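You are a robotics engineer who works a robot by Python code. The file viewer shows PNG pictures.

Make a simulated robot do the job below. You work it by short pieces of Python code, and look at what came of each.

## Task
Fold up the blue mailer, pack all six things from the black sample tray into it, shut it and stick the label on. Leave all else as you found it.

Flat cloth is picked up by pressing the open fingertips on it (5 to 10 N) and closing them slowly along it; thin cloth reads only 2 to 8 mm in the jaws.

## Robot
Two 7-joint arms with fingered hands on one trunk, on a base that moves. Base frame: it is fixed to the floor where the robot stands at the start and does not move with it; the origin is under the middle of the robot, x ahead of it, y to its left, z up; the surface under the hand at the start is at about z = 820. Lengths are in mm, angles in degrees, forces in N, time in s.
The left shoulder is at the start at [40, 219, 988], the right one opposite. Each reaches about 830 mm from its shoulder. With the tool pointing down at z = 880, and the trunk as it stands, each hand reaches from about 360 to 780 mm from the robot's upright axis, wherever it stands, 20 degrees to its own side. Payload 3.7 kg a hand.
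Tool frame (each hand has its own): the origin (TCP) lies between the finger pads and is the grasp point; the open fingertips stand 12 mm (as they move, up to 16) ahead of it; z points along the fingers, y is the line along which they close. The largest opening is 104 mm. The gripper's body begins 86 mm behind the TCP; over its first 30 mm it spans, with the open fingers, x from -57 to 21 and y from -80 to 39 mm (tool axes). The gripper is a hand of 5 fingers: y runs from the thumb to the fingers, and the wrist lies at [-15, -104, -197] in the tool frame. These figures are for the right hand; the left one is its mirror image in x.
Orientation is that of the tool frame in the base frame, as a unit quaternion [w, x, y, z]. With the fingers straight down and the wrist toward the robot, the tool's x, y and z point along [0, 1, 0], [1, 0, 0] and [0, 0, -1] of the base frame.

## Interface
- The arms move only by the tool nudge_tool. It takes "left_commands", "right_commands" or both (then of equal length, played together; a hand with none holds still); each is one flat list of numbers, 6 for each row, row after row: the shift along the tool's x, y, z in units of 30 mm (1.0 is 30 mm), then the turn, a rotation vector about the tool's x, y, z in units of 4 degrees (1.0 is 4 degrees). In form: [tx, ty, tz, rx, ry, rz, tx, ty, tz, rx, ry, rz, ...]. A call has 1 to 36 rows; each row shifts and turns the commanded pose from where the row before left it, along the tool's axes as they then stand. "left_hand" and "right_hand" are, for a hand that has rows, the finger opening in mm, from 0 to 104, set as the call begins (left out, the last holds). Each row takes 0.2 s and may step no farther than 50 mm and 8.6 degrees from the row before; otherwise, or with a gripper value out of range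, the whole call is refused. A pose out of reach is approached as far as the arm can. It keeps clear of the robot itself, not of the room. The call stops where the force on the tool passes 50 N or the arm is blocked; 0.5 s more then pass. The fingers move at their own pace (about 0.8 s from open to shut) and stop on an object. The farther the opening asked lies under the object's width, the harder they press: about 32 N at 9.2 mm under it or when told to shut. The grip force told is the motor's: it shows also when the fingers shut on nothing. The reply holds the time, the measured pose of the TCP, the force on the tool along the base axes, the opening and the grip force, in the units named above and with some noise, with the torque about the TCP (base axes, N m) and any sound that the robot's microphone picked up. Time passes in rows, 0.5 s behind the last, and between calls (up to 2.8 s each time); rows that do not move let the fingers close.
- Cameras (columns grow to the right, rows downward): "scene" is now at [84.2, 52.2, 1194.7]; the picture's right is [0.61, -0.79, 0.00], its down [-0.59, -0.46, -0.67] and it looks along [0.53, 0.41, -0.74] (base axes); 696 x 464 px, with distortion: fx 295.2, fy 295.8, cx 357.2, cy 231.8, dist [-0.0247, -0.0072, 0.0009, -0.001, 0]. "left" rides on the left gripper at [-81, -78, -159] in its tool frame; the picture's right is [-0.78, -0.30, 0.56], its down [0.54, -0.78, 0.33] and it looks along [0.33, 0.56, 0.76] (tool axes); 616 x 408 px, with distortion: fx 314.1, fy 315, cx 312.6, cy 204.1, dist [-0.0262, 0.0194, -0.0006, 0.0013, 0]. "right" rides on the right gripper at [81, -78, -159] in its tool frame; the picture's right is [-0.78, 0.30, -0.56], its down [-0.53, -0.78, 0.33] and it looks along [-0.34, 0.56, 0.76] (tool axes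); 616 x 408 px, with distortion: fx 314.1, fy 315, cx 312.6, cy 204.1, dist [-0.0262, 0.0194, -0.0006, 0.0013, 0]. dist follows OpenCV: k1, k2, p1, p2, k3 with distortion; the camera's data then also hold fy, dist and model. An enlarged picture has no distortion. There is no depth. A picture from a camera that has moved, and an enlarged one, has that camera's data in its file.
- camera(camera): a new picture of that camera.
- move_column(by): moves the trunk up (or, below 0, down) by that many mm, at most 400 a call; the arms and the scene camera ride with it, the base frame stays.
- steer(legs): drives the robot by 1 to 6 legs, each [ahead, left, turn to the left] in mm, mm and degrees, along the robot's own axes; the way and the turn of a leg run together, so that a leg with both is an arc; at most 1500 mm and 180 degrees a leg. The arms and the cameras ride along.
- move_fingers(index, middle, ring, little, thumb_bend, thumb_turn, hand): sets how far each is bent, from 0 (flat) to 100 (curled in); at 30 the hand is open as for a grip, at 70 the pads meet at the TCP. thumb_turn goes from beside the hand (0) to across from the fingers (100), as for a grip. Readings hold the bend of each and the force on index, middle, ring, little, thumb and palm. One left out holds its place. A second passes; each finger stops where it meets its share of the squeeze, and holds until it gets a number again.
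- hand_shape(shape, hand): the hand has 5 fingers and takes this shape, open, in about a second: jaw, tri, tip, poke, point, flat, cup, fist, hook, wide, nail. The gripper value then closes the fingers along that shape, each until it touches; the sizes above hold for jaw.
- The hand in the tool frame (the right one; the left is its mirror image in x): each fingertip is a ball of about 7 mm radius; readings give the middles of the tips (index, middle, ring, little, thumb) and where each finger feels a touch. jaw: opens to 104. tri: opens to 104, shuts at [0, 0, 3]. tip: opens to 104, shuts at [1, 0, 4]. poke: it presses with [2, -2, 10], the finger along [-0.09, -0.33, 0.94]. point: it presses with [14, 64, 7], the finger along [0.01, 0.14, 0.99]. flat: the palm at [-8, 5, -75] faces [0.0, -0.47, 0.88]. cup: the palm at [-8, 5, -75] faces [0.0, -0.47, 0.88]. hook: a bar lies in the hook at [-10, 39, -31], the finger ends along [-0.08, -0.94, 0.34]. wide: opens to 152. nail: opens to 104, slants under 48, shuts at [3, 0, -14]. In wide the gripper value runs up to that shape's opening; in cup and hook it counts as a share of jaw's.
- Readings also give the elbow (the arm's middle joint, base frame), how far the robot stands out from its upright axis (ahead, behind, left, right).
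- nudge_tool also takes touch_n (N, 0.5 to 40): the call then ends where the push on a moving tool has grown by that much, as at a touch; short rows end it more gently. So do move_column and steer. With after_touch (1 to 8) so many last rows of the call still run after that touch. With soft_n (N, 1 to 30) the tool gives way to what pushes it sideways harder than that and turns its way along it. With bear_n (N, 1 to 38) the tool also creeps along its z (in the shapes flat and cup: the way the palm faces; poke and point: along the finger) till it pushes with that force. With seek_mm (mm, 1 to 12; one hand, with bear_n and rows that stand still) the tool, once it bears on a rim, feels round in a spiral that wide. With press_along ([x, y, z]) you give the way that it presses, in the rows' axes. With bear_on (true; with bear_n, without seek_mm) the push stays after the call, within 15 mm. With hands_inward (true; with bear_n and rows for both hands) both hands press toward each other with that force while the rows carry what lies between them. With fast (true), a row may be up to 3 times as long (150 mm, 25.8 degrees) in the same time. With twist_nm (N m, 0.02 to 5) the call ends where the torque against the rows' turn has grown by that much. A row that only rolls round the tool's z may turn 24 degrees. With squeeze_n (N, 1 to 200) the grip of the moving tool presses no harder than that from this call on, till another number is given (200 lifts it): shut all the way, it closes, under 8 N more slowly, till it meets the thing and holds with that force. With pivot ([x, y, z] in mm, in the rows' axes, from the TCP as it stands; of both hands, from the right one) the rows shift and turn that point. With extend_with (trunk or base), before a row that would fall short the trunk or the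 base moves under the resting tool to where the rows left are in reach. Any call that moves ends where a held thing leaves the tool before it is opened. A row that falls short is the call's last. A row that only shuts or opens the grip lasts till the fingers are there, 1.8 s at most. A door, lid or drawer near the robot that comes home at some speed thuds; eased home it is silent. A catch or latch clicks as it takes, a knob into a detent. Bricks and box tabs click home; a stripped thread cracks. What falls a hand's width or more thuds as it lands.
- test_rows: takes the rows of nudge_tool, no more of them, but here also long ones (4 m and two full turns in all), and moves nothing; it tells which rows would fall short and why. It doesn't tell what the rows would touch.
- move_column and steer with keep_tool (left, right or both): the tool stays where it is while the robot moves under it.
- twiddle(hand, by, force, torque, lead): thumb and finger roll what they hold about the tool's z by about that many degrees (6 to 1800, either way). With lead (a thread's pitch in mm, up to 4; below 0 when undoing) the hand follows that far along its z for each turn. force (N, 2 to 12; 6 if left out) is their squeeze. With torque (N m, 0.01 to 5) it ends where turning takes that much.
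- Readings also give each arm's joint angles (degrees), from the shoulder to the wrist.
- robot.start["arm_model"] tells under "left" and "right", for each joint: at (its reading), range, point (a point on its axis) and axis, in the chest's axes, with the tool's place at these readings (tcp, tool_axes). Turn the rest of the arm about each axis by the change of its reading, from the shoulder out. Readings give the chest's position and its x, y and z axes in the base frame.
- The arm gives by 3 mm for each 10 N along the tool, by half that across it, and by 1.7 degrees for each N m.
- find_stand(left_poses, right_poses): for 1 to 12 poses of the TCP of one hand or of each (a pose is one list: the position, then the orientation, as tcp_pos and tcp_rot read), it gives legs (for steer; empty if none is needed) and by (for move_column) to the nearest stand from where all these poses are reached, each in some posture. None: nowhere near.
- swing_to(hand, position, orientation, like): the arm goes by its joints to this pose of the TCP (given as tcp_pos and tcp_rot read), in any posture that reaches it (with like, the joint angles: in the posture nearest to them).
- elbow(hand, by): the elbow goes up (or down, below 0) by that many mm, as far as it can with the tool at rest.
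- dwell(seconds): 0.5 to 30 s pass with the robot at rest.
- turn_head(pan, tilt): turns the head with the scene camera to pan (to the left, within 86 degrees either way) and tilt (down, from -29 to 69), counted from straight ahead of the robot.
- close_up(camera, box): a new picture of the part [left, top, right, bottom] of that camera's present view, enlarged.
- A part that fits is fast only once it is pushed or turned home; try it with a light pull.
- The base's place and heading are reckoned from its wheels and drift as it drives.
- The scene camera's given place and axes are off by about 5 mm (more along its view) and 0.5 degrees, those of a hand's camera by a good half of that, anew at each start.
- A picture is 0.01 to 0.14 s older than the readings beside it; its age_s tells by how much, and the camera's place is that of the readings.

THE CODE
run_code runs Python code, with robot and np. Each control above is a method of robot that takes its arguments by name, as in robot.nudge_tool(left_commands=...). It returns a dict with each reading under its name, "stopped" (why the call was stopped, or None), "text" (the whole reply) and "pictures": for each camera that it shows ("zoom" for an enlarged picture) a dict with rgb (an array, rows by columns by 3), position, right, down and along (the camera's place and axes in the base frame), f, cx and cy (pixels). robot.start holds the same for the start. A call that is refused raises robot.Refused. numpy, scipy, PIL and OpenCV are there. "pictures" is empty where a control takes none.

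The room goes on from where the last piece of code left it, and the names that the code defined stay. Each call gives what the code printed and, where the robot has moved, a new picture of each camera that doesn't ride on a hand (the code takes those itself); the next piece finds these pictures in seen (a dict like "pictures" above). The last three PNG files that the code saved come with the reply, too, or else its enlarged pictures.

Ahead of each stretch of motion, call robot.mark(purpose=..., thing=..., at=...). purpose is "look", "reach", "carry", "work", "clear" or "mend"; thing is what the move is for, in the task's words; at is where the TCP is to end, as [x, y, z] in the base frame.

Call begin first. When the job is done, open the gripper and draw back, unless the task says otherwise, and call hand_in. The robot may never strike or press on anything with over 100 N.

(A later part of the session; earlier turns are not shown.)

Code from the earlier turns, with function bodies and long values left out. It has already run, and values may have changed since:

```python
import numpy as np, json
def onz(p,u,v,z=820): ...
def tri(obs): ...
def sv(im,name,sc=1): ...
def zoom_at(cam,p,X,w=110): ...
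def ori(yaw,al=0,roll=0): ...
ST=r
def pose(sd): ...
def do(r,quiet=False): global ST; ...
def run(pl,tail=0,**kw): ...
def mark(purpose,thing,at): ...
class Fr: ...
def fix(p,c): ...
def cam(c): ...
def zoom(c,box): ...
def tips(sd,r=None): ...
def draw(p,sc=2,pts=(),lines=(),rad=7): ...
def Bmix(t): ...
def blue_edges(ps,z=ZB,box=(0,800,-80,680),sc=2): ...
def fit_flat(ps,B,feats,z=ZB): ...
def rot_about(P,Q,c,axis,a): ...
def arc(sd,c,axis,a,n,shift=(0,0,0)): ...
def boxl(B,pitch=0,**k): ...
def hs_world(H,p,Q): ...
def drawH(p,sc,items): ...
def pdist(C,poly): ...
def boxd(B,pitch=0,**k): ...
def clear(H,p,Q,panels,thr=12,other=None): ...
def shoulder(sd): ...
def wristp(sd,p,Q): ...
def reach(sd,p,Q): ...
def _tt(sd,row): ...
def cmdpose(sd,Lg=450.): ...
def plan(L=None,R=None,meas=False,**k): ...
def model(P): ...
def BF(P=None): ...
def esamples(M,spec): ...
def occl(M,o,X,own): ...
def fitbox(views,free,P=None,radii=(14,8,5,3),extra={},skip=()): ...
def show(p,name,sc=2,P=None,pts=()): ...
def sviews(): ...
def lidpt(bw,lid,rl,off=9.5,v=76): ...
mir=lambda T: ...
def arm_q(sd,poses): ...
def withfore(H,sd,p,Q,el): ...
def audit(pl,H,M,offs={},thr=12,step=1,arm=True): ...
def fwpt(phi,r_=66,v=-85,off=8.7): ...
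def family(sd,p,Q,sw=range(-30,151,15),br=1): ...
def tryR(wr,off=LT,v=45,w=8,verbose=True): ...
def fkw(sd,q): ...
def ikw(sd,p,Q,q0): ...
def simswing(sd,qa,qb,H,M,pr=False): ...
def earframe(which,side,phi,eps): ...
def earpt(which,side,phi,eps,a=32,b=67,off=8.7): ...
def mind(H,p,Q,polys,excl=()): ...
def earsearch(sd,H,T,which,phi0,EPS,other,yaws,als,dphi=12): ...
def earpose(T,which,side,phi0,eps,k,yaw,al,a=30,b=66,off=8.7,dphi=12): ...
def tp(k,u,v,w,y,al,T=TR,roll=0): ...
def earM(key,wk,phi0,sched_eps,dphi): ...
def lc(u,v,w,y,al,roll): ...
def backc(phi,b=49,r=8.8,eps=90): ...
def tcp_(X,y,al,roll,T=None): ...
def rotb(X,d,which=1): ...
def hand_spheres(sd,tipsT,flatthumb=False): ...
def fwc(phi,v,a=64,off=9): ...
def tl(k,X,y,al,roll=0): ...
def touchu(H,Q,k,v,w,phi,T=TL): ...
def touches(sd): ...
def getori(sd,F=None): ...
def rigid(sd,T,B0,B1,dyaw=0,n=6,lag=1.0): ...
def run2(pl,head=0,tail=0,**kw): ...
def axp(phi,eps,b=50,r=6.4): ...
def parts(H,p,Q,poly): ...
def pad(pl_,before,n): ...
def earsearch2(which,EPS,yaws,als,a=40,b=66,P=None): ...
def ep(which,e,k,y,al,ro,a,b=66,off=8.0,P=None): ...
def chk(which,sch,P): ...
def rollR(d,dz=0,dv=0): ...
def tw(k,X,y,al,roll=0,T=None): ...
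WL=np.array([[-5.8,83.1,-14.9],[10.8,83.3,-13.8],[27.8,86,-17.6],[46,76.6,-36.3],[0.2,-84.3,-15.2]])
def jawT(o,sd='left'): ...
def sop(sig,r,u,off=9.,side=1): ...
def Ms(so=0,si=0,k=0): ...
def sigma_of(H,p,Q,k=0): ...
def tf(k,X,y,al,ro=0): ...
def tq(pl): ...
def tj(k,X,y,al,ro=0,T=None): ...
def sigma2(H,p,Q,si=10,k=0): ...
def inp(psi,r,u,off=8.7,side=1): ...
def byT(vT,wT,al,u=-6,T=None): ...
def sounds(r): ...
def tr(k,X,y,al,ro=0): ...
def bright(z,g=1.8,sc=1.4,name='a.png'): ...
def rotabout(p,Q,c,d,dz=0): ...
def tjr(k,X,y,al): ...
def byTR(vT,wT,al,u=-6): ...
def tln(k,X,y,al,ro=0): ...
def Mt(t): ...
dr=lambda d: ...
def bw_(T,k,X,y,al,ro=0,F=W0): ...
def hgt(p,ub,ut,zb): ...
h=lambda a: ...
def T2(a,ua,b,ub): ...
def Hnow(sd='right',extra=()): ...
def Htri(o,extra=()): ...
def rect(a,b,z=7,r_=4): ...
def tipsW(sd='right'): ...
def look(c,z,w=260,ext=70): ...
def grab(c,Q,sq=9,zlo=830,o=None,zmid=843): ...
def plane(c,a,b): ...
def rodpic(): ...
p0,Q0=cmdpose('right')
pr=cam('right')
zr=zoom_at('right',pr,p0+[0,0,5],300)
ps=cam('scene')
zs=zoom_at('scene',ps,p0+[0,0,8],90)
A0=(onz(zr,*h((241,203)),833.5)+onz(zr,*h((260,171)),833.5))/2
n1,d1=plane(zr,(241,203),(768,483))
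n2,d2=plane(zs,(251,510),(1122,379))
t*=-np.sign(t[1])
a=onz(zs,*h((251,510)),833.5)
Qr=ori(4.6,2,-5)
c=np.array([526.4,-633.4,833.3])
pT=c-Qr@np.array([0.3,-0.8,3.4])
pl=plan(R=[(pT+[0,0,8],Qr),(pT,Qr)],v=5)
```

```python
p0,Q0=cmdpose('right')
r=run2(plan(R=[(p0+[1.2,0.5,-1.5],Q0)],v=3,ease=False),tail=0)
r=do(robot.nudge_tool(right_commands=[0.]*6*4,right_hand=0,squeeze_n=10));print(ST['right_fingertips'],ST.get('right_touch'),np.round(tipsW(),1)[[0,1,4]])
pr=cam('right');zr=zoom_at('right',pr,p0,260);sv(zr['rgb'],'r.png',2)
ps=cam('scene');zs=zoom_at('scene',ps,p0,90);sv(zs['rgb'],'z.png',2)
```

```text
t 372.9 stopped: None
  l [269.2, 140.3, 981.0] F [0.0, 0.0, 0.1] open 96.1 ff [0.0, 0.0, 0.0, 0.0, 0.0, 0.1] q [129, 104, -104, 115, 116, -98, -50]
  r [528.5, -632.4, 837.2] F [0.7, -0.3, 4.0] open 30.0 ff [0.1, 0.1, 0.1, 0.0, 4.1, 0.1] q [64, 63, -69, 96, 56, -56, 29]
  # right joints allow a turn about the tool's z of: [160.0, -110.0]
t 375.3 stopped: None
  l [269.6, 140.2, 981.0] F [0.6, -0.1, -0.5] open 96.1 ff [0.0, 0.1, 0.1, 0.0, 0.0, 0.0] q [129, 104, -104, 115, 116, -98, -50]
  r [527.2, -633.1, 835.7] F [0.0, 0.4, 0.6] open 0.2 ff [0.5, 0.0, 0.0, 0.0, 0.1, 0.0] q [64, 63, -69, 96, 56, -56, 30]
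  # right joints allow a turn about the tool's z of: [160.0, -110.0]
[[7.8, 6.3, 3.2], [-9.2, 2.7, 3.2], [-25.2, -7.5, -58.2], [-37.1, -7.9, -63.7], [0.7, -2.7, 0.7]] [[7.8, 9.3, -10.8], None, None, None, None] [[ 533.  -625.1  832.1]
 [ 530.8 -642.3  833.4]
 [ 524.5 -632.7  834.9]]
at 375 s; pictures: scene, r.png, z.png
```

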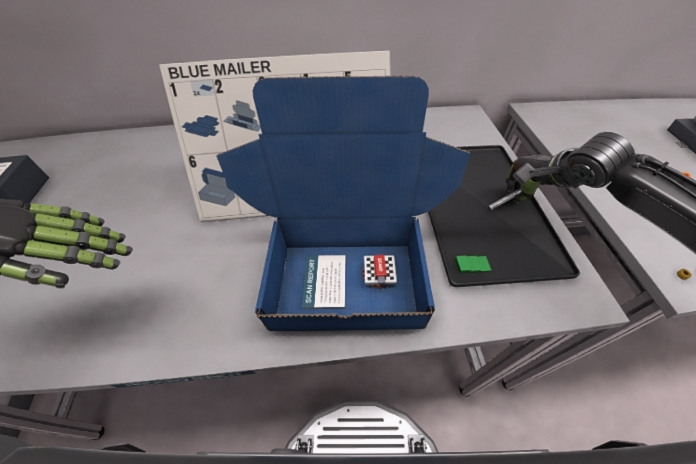

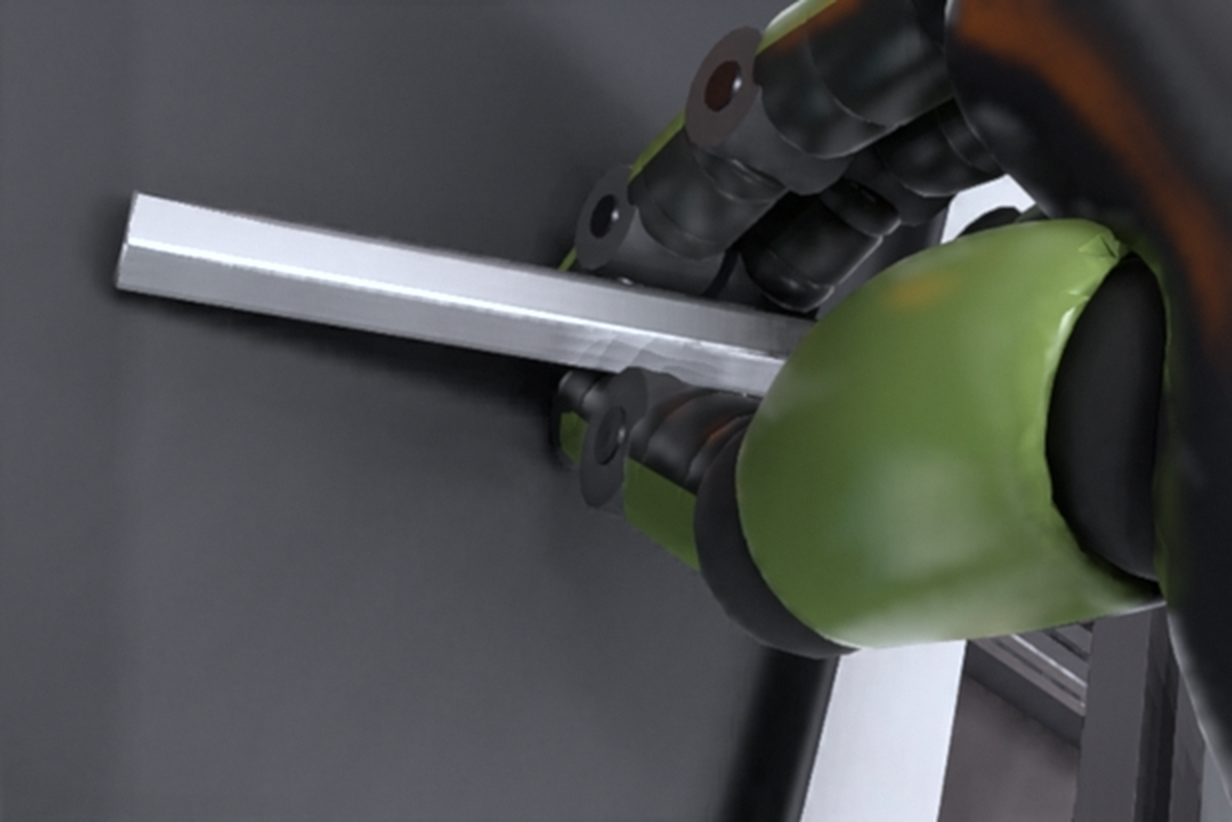

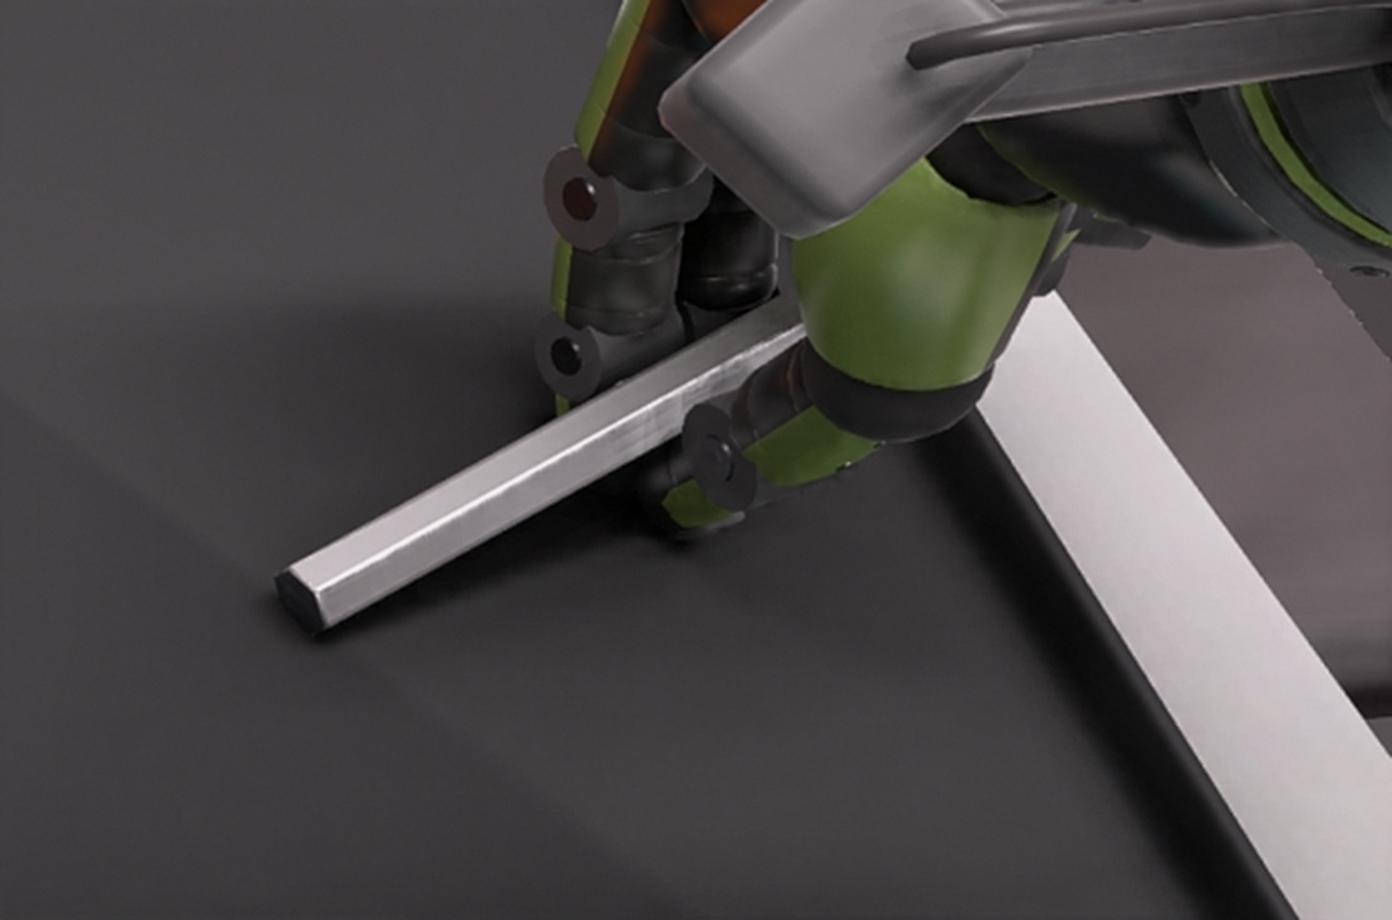

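```python
p0,Q0=cmdpose('right')
mark('mend','hex rod',p0+[0,0,35])
r=do(robot.nudge_tool(right_commands=[0.]*6*2,right_hand=8));print(ST['right_fingertips'],ST.get('right_touch'))
ps=cam('scene');zs=zoom_at('scene',ps,p0,90);sv(zs['rgb'],'z0.png',1.5)
r=do(robot.nudge_tool(right_commands=[0.]*6*2,right_hand=34))
pr=cam('right');zr=zoom_at('right',pr,p0,300);sv(zr['rgb'],'r.png',2)
ps=cam('scene');zs=zoom_at('scene',ps,p0,90);sv(zs['rgb'],'z.png',2)
```

```text
t 376.5 stopped: None
  l [269.3, 140.2, 981.1] F [-0.1, 1.4, -0.9] open 96.1 ff [0.0, 0.0, 0.1, 0.0, 0.0, 0.0] q [129, 104, -104, 115, 116, -98, -50]
  r [527.6, -633.1, 836.0] F [-1.3, -0.6, 1.4] open 6.5 ff [1.6, 0.2, 0.0, 0.1, 0.1, 0.0] q [64, 63, -69, 96, 56, -56, 30]
  # right joints allow a turn about the tool's z of: [160.0, -110.0]
[[7.3, 8.6, 3.1], [-8.3, 8.0, 3.6], [-25.2, -7.5, -58.2], [-37.1, -7.9, -63.7], [0.5, -7.1, 1.9]] [[13.2, 8.7, 10.9], None, None, None, None]
t 377.9 stopped: None
  l [269.4, 140.4, 981.0] F [0.2, 0.6, -0.4] open 96.1 ff [0.0, 0.0, 0.1, 0.0, 0.1, 0.1] q [129, 104, -104, 115, 116, -98, -50]
  r [528.5, -633.7, 837.3] F [0.1, 0.1, 3.6] open 37.0 ff [0.0, 0.0, 0.0, 0.0, 3.8, 0.0] q [64, 63, -69, 96, 56, -56, 29]
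  # right joints allow a turn about the tool's z of: [160.0, -110.0]
at 378 s; pictures: scene, z0.png, r.png, z.png
```

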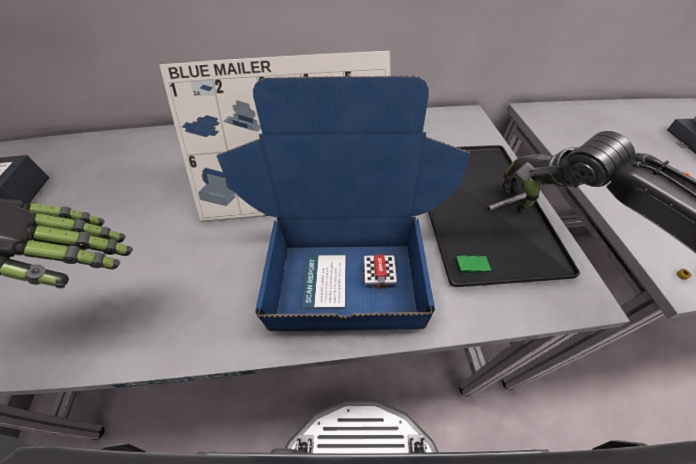

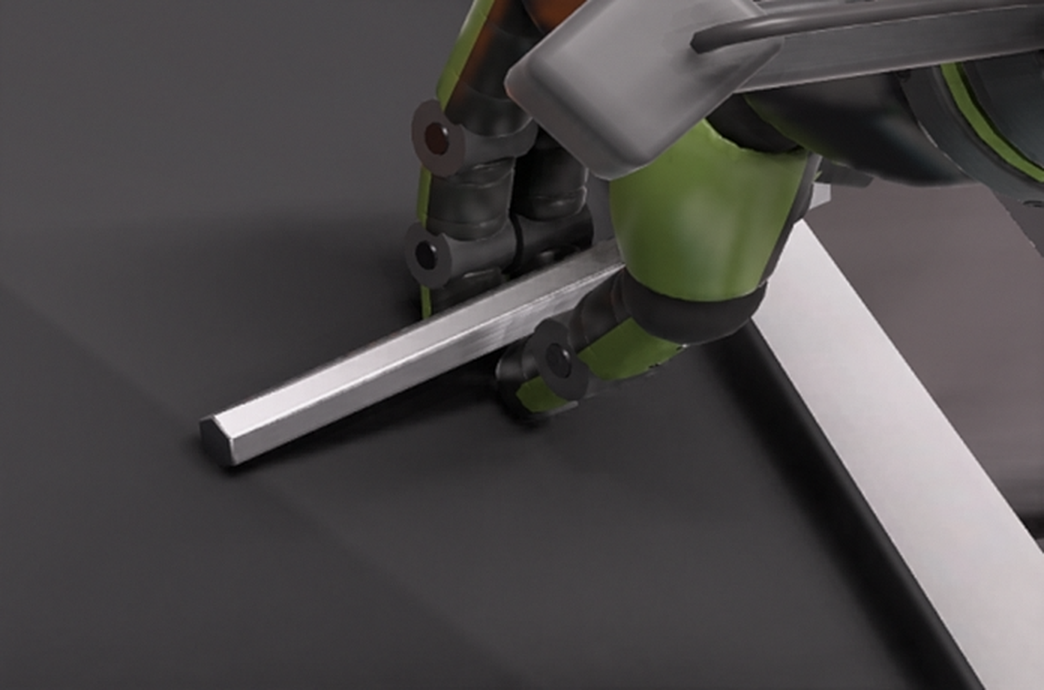

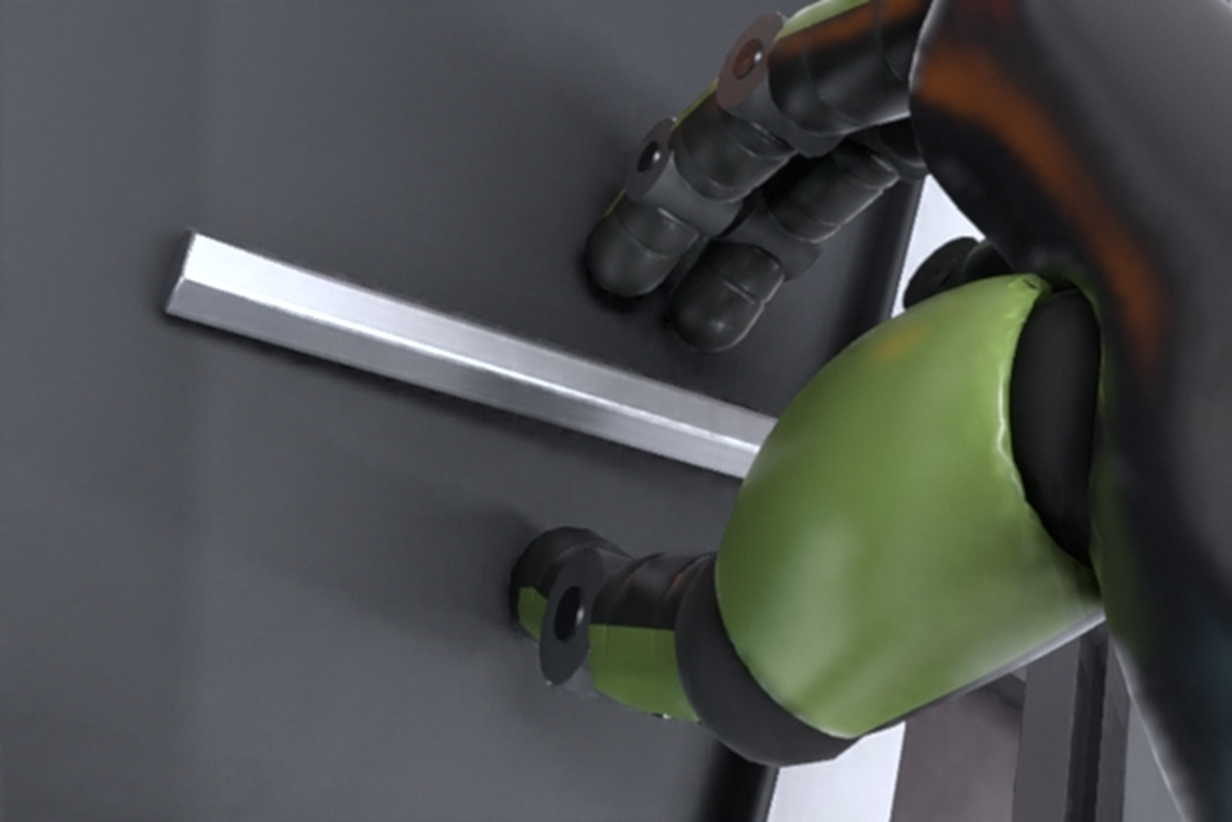

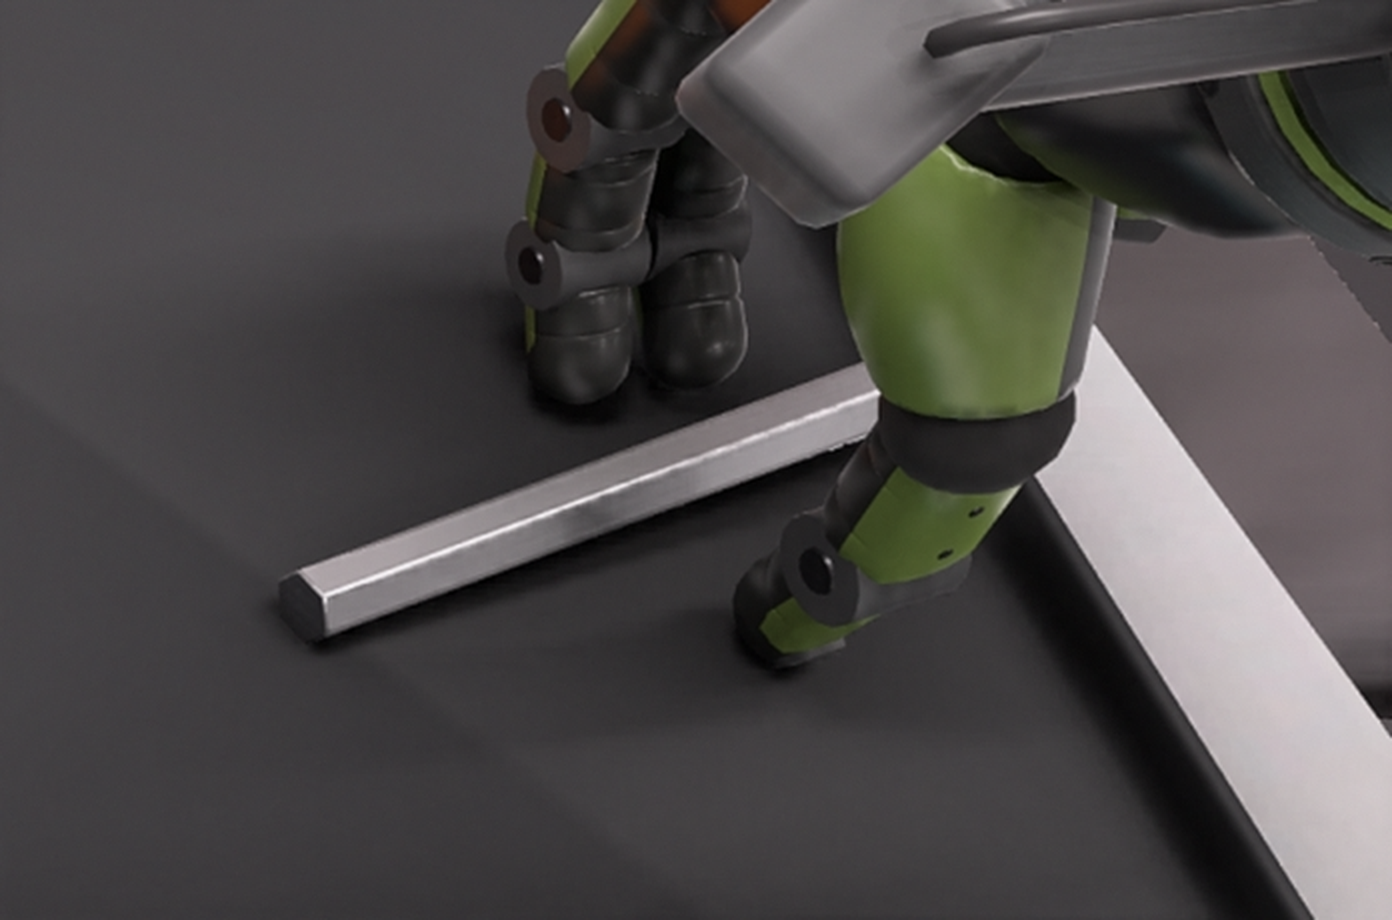

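```python
A0=(onz(zr,*h((183,277)),834)+onz(zr,*h((193,230)),834))/2;print(A0,onz(zs,*h((326,596)),834),onz(zr,*h((183,277)),834))
n1,d1=plane(zr,(183,277),(758,450));n2,d2=plane(zs,(326,596),(878,391));t=np.cross(n1,n2);t/=np.linalg.norm(t);t*=-np.sign(t[1]);print(t,np.degrees(np.arcsin(t[2])),np.degrees(np.arctan2(t[0],-t[1])))
RL=A0+[0,0,-5];RR_=RL+130*t;print(RL,RR_)
print(WL)
cen=(RL+RR_)/2
for yw,al in((105,-5),(105,-10),(-75,5)):
    Q=ori(yw,al);pT=cen-Q@np.array([3,0,-8.]);print(yw,al,reach('right',pT,Q))
    p0,Q0=cmdpose('right');pl=plan(R=[(p0+[0,0,30],Q0),(pT+[0,0,45],ori((yw+5)/2)),(pT+[0,0,40],Q),(pT,Q)],w=8);print(tq(pl))
```

```text
[ 507.08028151 -566.92008934  834.        ] [ 505.96774427 -569.73259653  834.        ] [ 504.14958986 -568.1427703   834.        ]
[ 0.32047892 -0.94392923  0.07931505] 4.549195991103499 18.75316339163477
[ 507.08028151 -566.92008934  829.        ] [ 548.7425409  -689.63088884  839.31095674]
[[ -5.8  83.1 -14.9]
 [ 10.8  83.3 -13.8]
 [ 27.8  86.  -17.6]
 [ 46.   76.6 -36.3]
 [  0.2 -84.3 -15.2]]
105 -5 602.8632844909816
every row is in reach
105 -10 591.7737569034107
every row is in reach
-75 5 476.8501466972912
every row is in reach
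at 378 s; pictures: scene
```

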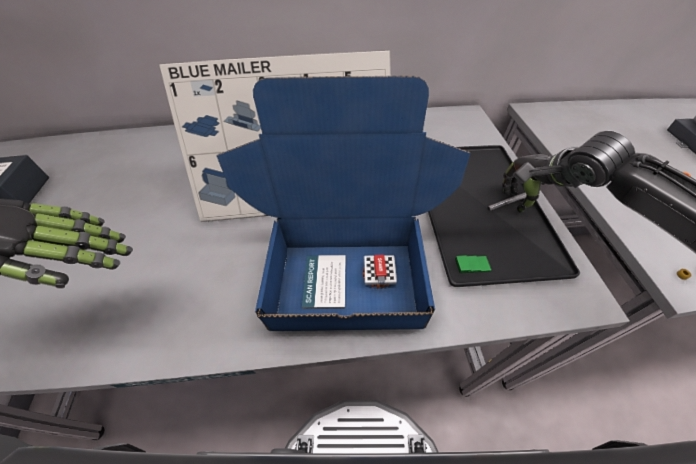

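```python
Qw=ori(106.4,-4.5,-6);pT=cen-Qw@np.array([3,0,-9.]);print(reach('right',pT,Qw))
mark('reach','hex rod',pT)
p0,Q0=cmdpose('right')
pl=plan(R=[(p0+[0,0,24],Q0),(pT+[0,0,42],ori(55,-2,-5)),(pT+[0,0,38],Qw)],w=8,v=20);r=run(pl)
r=do(robot.hand_shape(shape='wide',hand='right'));print(ST['right_fingertips'])
pl=plan(R=[(pT+[0,0,16],Qw)],v=8);r=run(pl,right_hand=143,tail=1);print(ST['right_fingertips'],np.round(tipsW(),1))
pr=cam('right');zr=zoom_at('right',pr,cen,400);sv(zr['rgb'],'r.png',2)
ps=cam('scene');zs=zoom_at('scene',ps,cen,100);sv(zs['rgb'],'z.png',2)
```

```text
589.5936078793399
t 381.5 stopped: None
  l [269.9, 140.3, 980.8] F [-0.4, -0.1, 0.4] open 96.1 ff [0.0, 0.0, 0.0, 0.0, 0.1, 0.1] q [130, 104, -104, 115, 117, -98, -50]
  r [531.7, -627.3, 864.1] F [-0.3, -1.0, 0.3] open 32.6 ff [0.1, 0.0, 0.0, 0.0, 0.0, 0.1] q [77, 39, -64, 41, 103, -99, -108]
  # right joints allow a turn about the tool's z of: [270.0, -30.0]
t 382.4 stopped: None
  l [271.9, 139.3, 980.7] F [-1.1, -0.1, 1.3] open 96.1 ff [0.0, 0.0, 0.1, 0.0, 0.1, 0.0] q [130, 104, -104, 115, 117, -98, -50]
  r [531.5, -627.7, 863.8] F [-0.1, -0.2, -0.7] open 150.7 ff [0.1, 0.1, 0.0, 0.0, 0.0, 0.0] q [77, 39, -64, 41, 103, -99, -107]
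[[6.0, 80.5, -13.7], [-10.7, 81.2, -11.0], [-30.0, 76.2, -11.3], [-46.5, 69.0, -29.2], [-0.9, -82.3, -13.6]]
t 383.7 stopped: None
  l [271.8, 139.3, 980.7] F [0.0, 0.4, 0.2] open 96.1 ff [0.0, 0.1, 0.1, 0.0, 0.1, 0.0] q [130, 104, -104, 115, 117, -98, -50]
  r [531.6, -629.1, 841.3] F [0.5, 0.2, 0.5] open 143.4 ff [0.1, 0.0, 0.1, 0.0, 0.0, 0.1] q [75, 38, -64, 40, 103, -97, -109]
  # right joints allow a turn about the tool's z of: [280.0, -20.0]
[[6.2, 76.2, -8.5], [-10.9, 77.4, -9.1], [-28.8, 79.5, -12.4], [-44.5, 74.3, -33.3], [0.4, -71.4, -5.6]] [[ 503.8 -557.4  843.2]
 [ 519.8 -551.4  845.5]
 [ 535.9 -544.2  850.4]
 [ 549.8 -543.9  873.1]
 [ 550.1 -697.4  852.3]]
at 384 s; pictures: scene, r.png, z.png
```

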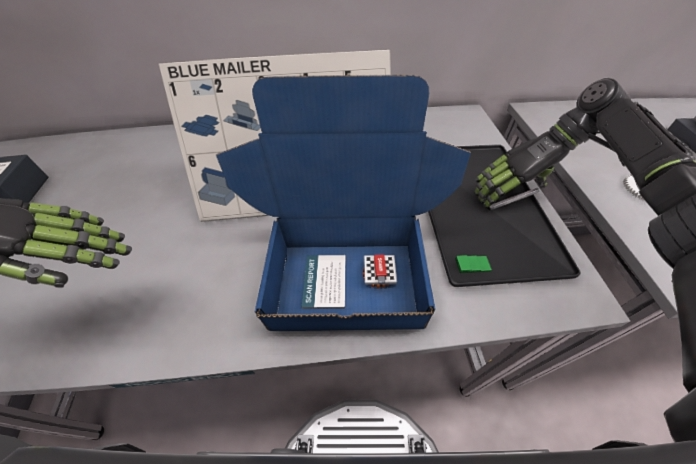

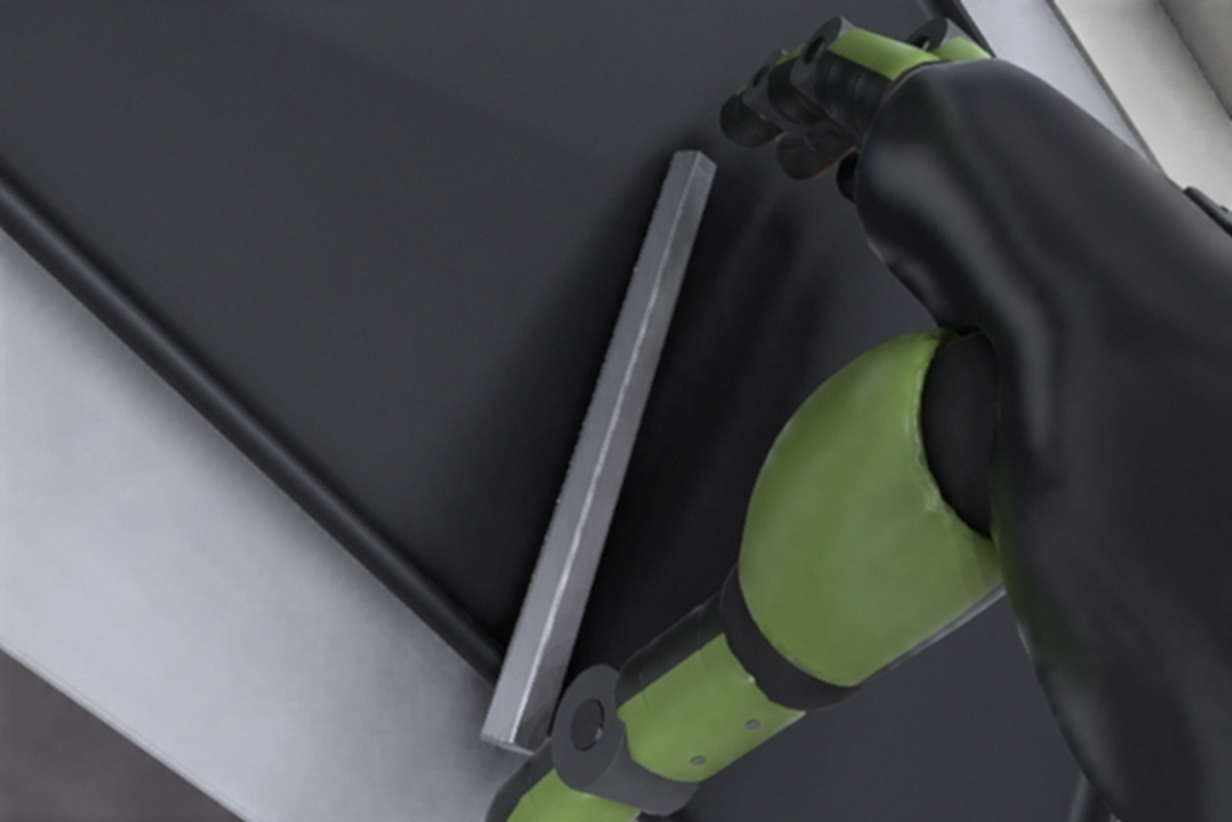

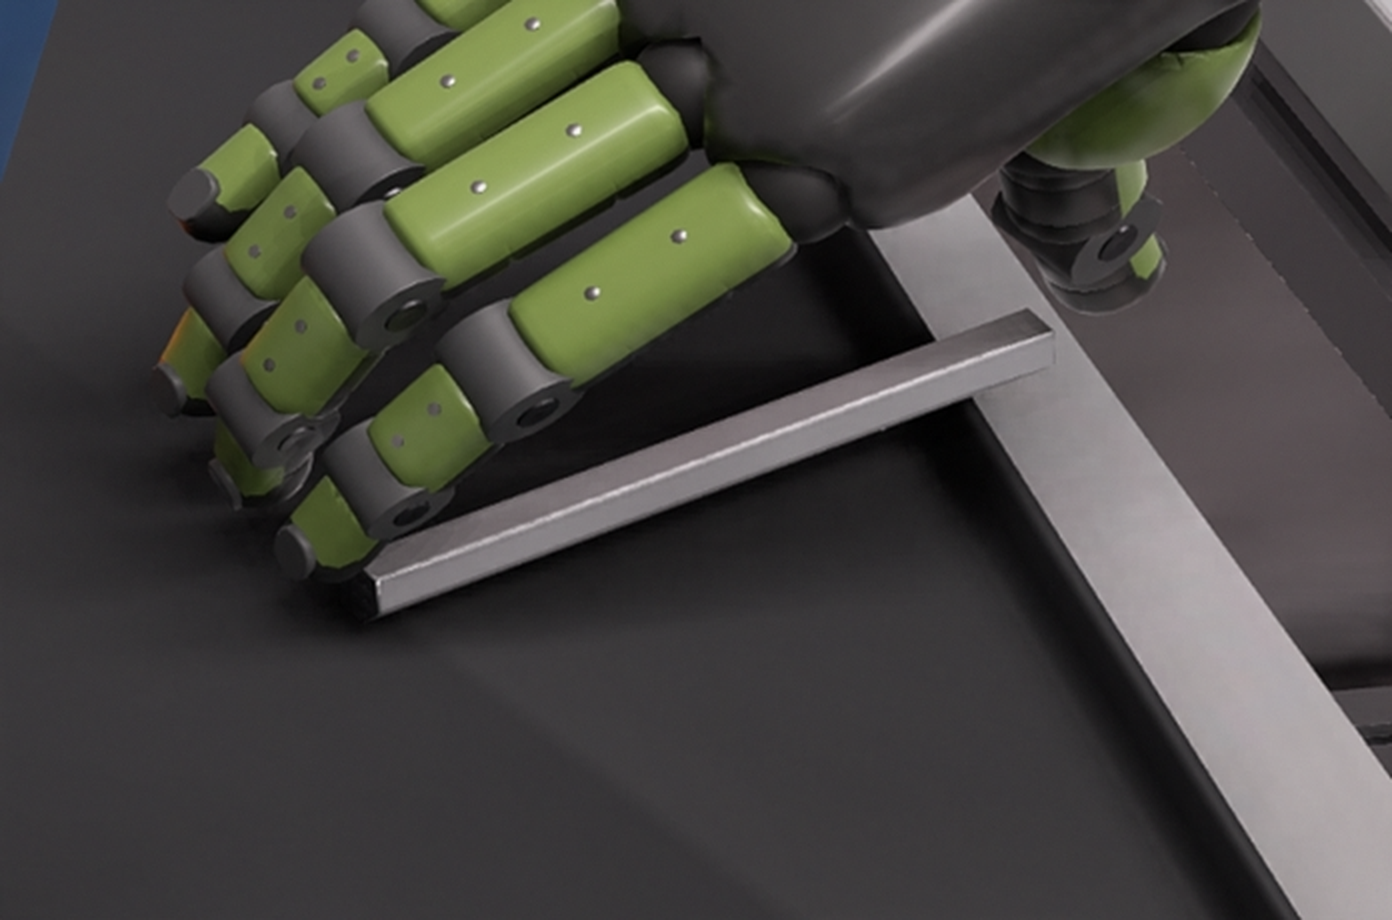

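```python
r=robot.camera(camera='right');print(r.get('right_fingertips'),r.get('right_grip_width'),r.get('right_bend'))
print(tri([(zr,*h((697,153))),(zs,*h((381,582)))]),tri([(zr,*h((516,742))),(zs,*h((1053,333)))]))
print(onz(zr,*h((697,153)),834.5),onz(zr,*h((715,165)),834.5),onz(zs,*h((381,582)),834.5))
for z_ in(842,844,846):print(z_,onz(zr,*h((516,742)),z_),onz(zs,*h((1053,333)),z_),onz(zs,*h((1029,309)),z_))
if r.get('right_fingertips'): ST['right_fingertips']=r['right_fingertips']
TW=tipsW();print(np.round(TW,1))
sv(draw(zr,2,[TW[0],TW[1],TW[4],RL,RR_]),'r.png');sv(draw(zs,2,[TW[0],TW[1],TW[4],RL,RR_]),'z.png')
```

```text
None None None
(array([ 502.7640867 , -568.6169422 ,  835.93760084]), [0.5360756697650738, 0.5360756697651639]) (array([ 544.14005958, -689.92894363,  846.67070199]), [0.007615566986797403, 0.007615566986600152])
[ 502.66681035 -567.70964418  834.5       ] [ 508.03132974 -565.33207091  834.5       ] [ 504.73466128 -569.56440486  834.5       ]
842 [ 546.85153791 -688.99474492  842.        ] [ 548.84692305 -694.27172053  842.        ] [ 554.6845825  -692.71140092  842.        ]
844 [ 545.69406344 -689.39343855  844.        ] [ 546.82712123 -692.41154771  844.        ] [ 552.63956963 -690.85796664  844.        ]
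846 [ 544.53658896 -689.79213217  846.        ] [ 544.8073194 -690.5513749  846.       ] [ 550.59455677 -689.00453236  846.        ]
[[ 503.8 -557.4  843.2]
 [ 519.8 -551.4  845.5]
 [ 535.9 -544.2  850.4]
 [ 549.8 -543.9  873.1]
 [ 550.1 -697.4  852.3]]
at 384 s; pictures: r.png, z.png
```

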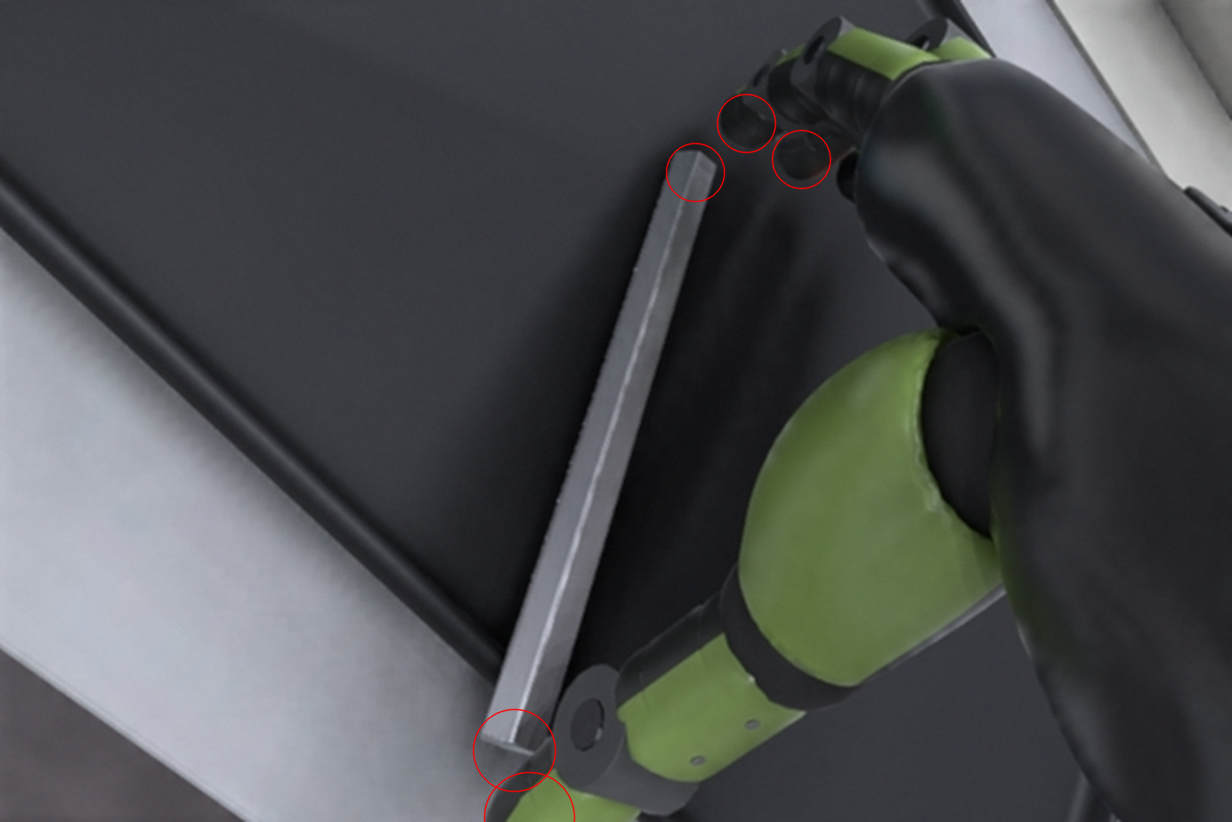

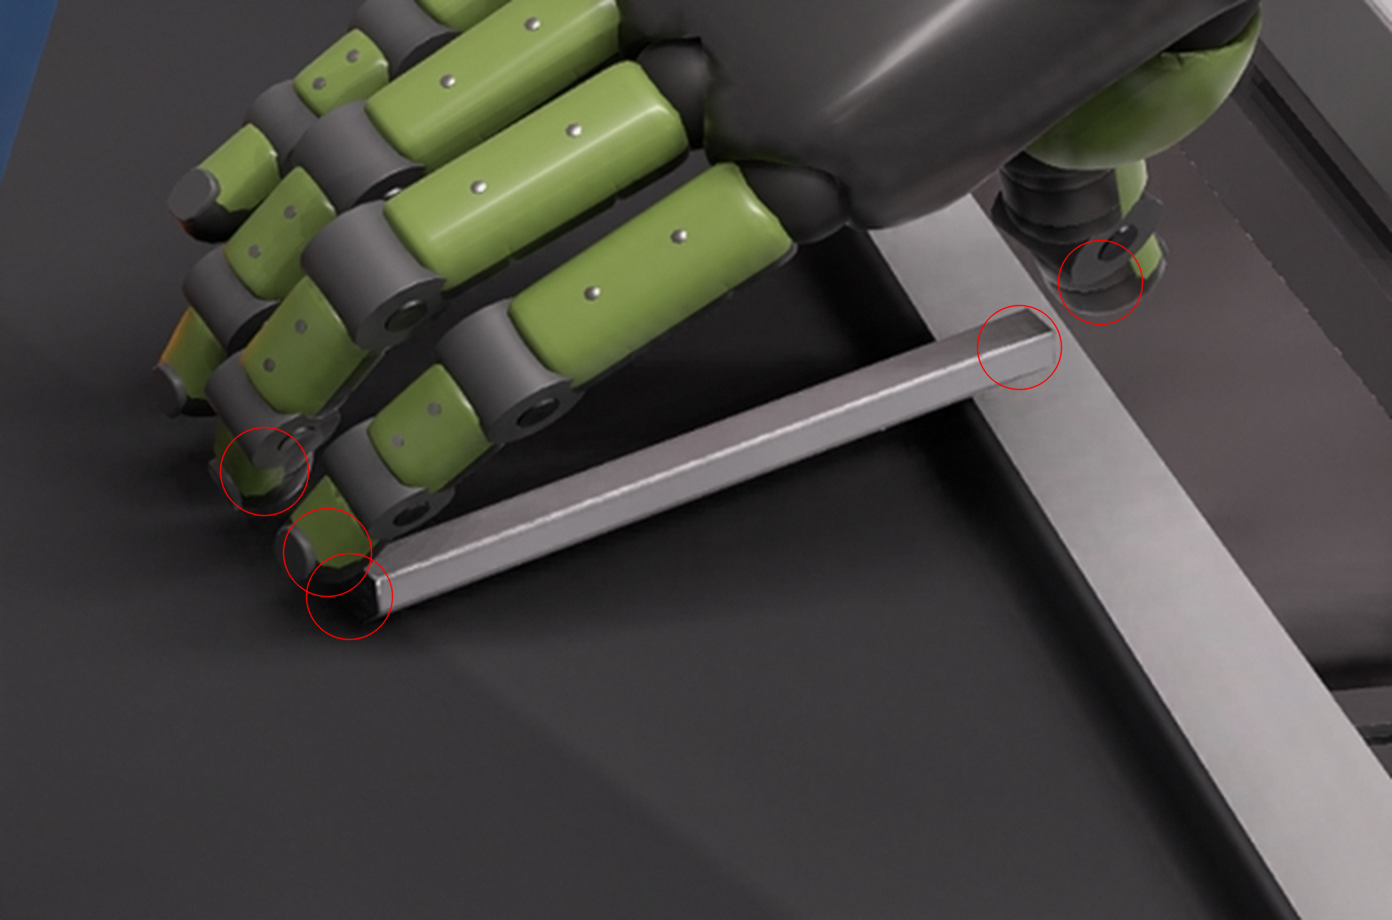

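```python
p0,Q0=cmdpose('right');pm,_=pose('right');print(p0,pm)
pl=plan(R=[(p0+[-0.7,-0.2,-9.3],Q0)],v=3.2,ease=False);r=run2(pl,head=1,right_hand=148,touch_n=3);print(ST['right_fingertips'],np.round(tipsW(),1)[[0,1,4]])
r=do(robot.nudge_tool(right_commands=[0.]*6*4,right_hand=134,squeeze_n=9));print(ST['right_fingertips'],np.round(tipsW(),1)[[0,1,4]],ST.get('right_touch'))
pr=cam('right');zr=zoom_at('right',pr,cen,460);sv(zr['rgb'],'r.png',2)
ps=cam('scene');zs=zoom_at('scene',ps,cen,100);sv(zs['rgb'],'z.png',2)
```

```text
[ 531.81190969 -628.65552746  841.06980563] [ 531.6 -629.1  841.3]
t 385.2 stopped: None
  l [271.9, 139.3, 980.7] F [0.7, -0.7, 1.2] open 96.1 ff [0.0, 0.0, 0.1, 0.0, 0.1, 0.0] q [130, 104, -104, 115, 117, -98, -50]
  r [532.5, -629.2, 832.4] F [-0.5, 1.0, 0.6] open 146.6 ff [0.1, 0.0, 0.0, 0.1, 0.1, 0.0] q [74, 38, -64, 39, 102, -96, -110]
  # right joints allow a turn about the tool's z of: [280.0, -20.0]
[[6.3, 81.5, -13.5], [-11.2, 80.9, -11.5], [-28.3, 81.5, -14.7], [-44.9, 76.0, -36.0], [-0.2, -82.5, -13.7]] [[ 502.6 -552.2  838.9]
 [ 519.7 -548.   838.7]
 [ 553.6 -707.6  852.4]]
t 386.8 stopped: None
  l [271.8, 139.3, 980.7] F [0.2, 0.0, 0.2] open 96.1 ff [0.0, 0.1, 0.1, 0.1, 0.0, 0.0] q [130, 104, -104, 115, 117, -98, -50]
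  r [532.3, -629.3, 832.4] F [0.2, -0.5, 0.3] open 134.2 ff [0.0, 0.0, 0.1, 0.1, 0.0, 0.0] q [74, 38, -64, 39, 102, -96, -110]
  # right joints allow a turn about the tool's z of: [280.0, -20.0]
[[5.2, 73.2, -6.9], [-10.8, 74.5, -6.4], [-27.2, 75.2, -8.8], [-44.2, 70.7, -30.4], [0.3, -74.1, -6.8]] [[ 506.5 -560.3  833.1]
 [ 521.5 -554.5  834.1]
 [ 551.4 -700.1  844.8]] None
at 387 s; pictures: scene, r.png, z.png
```

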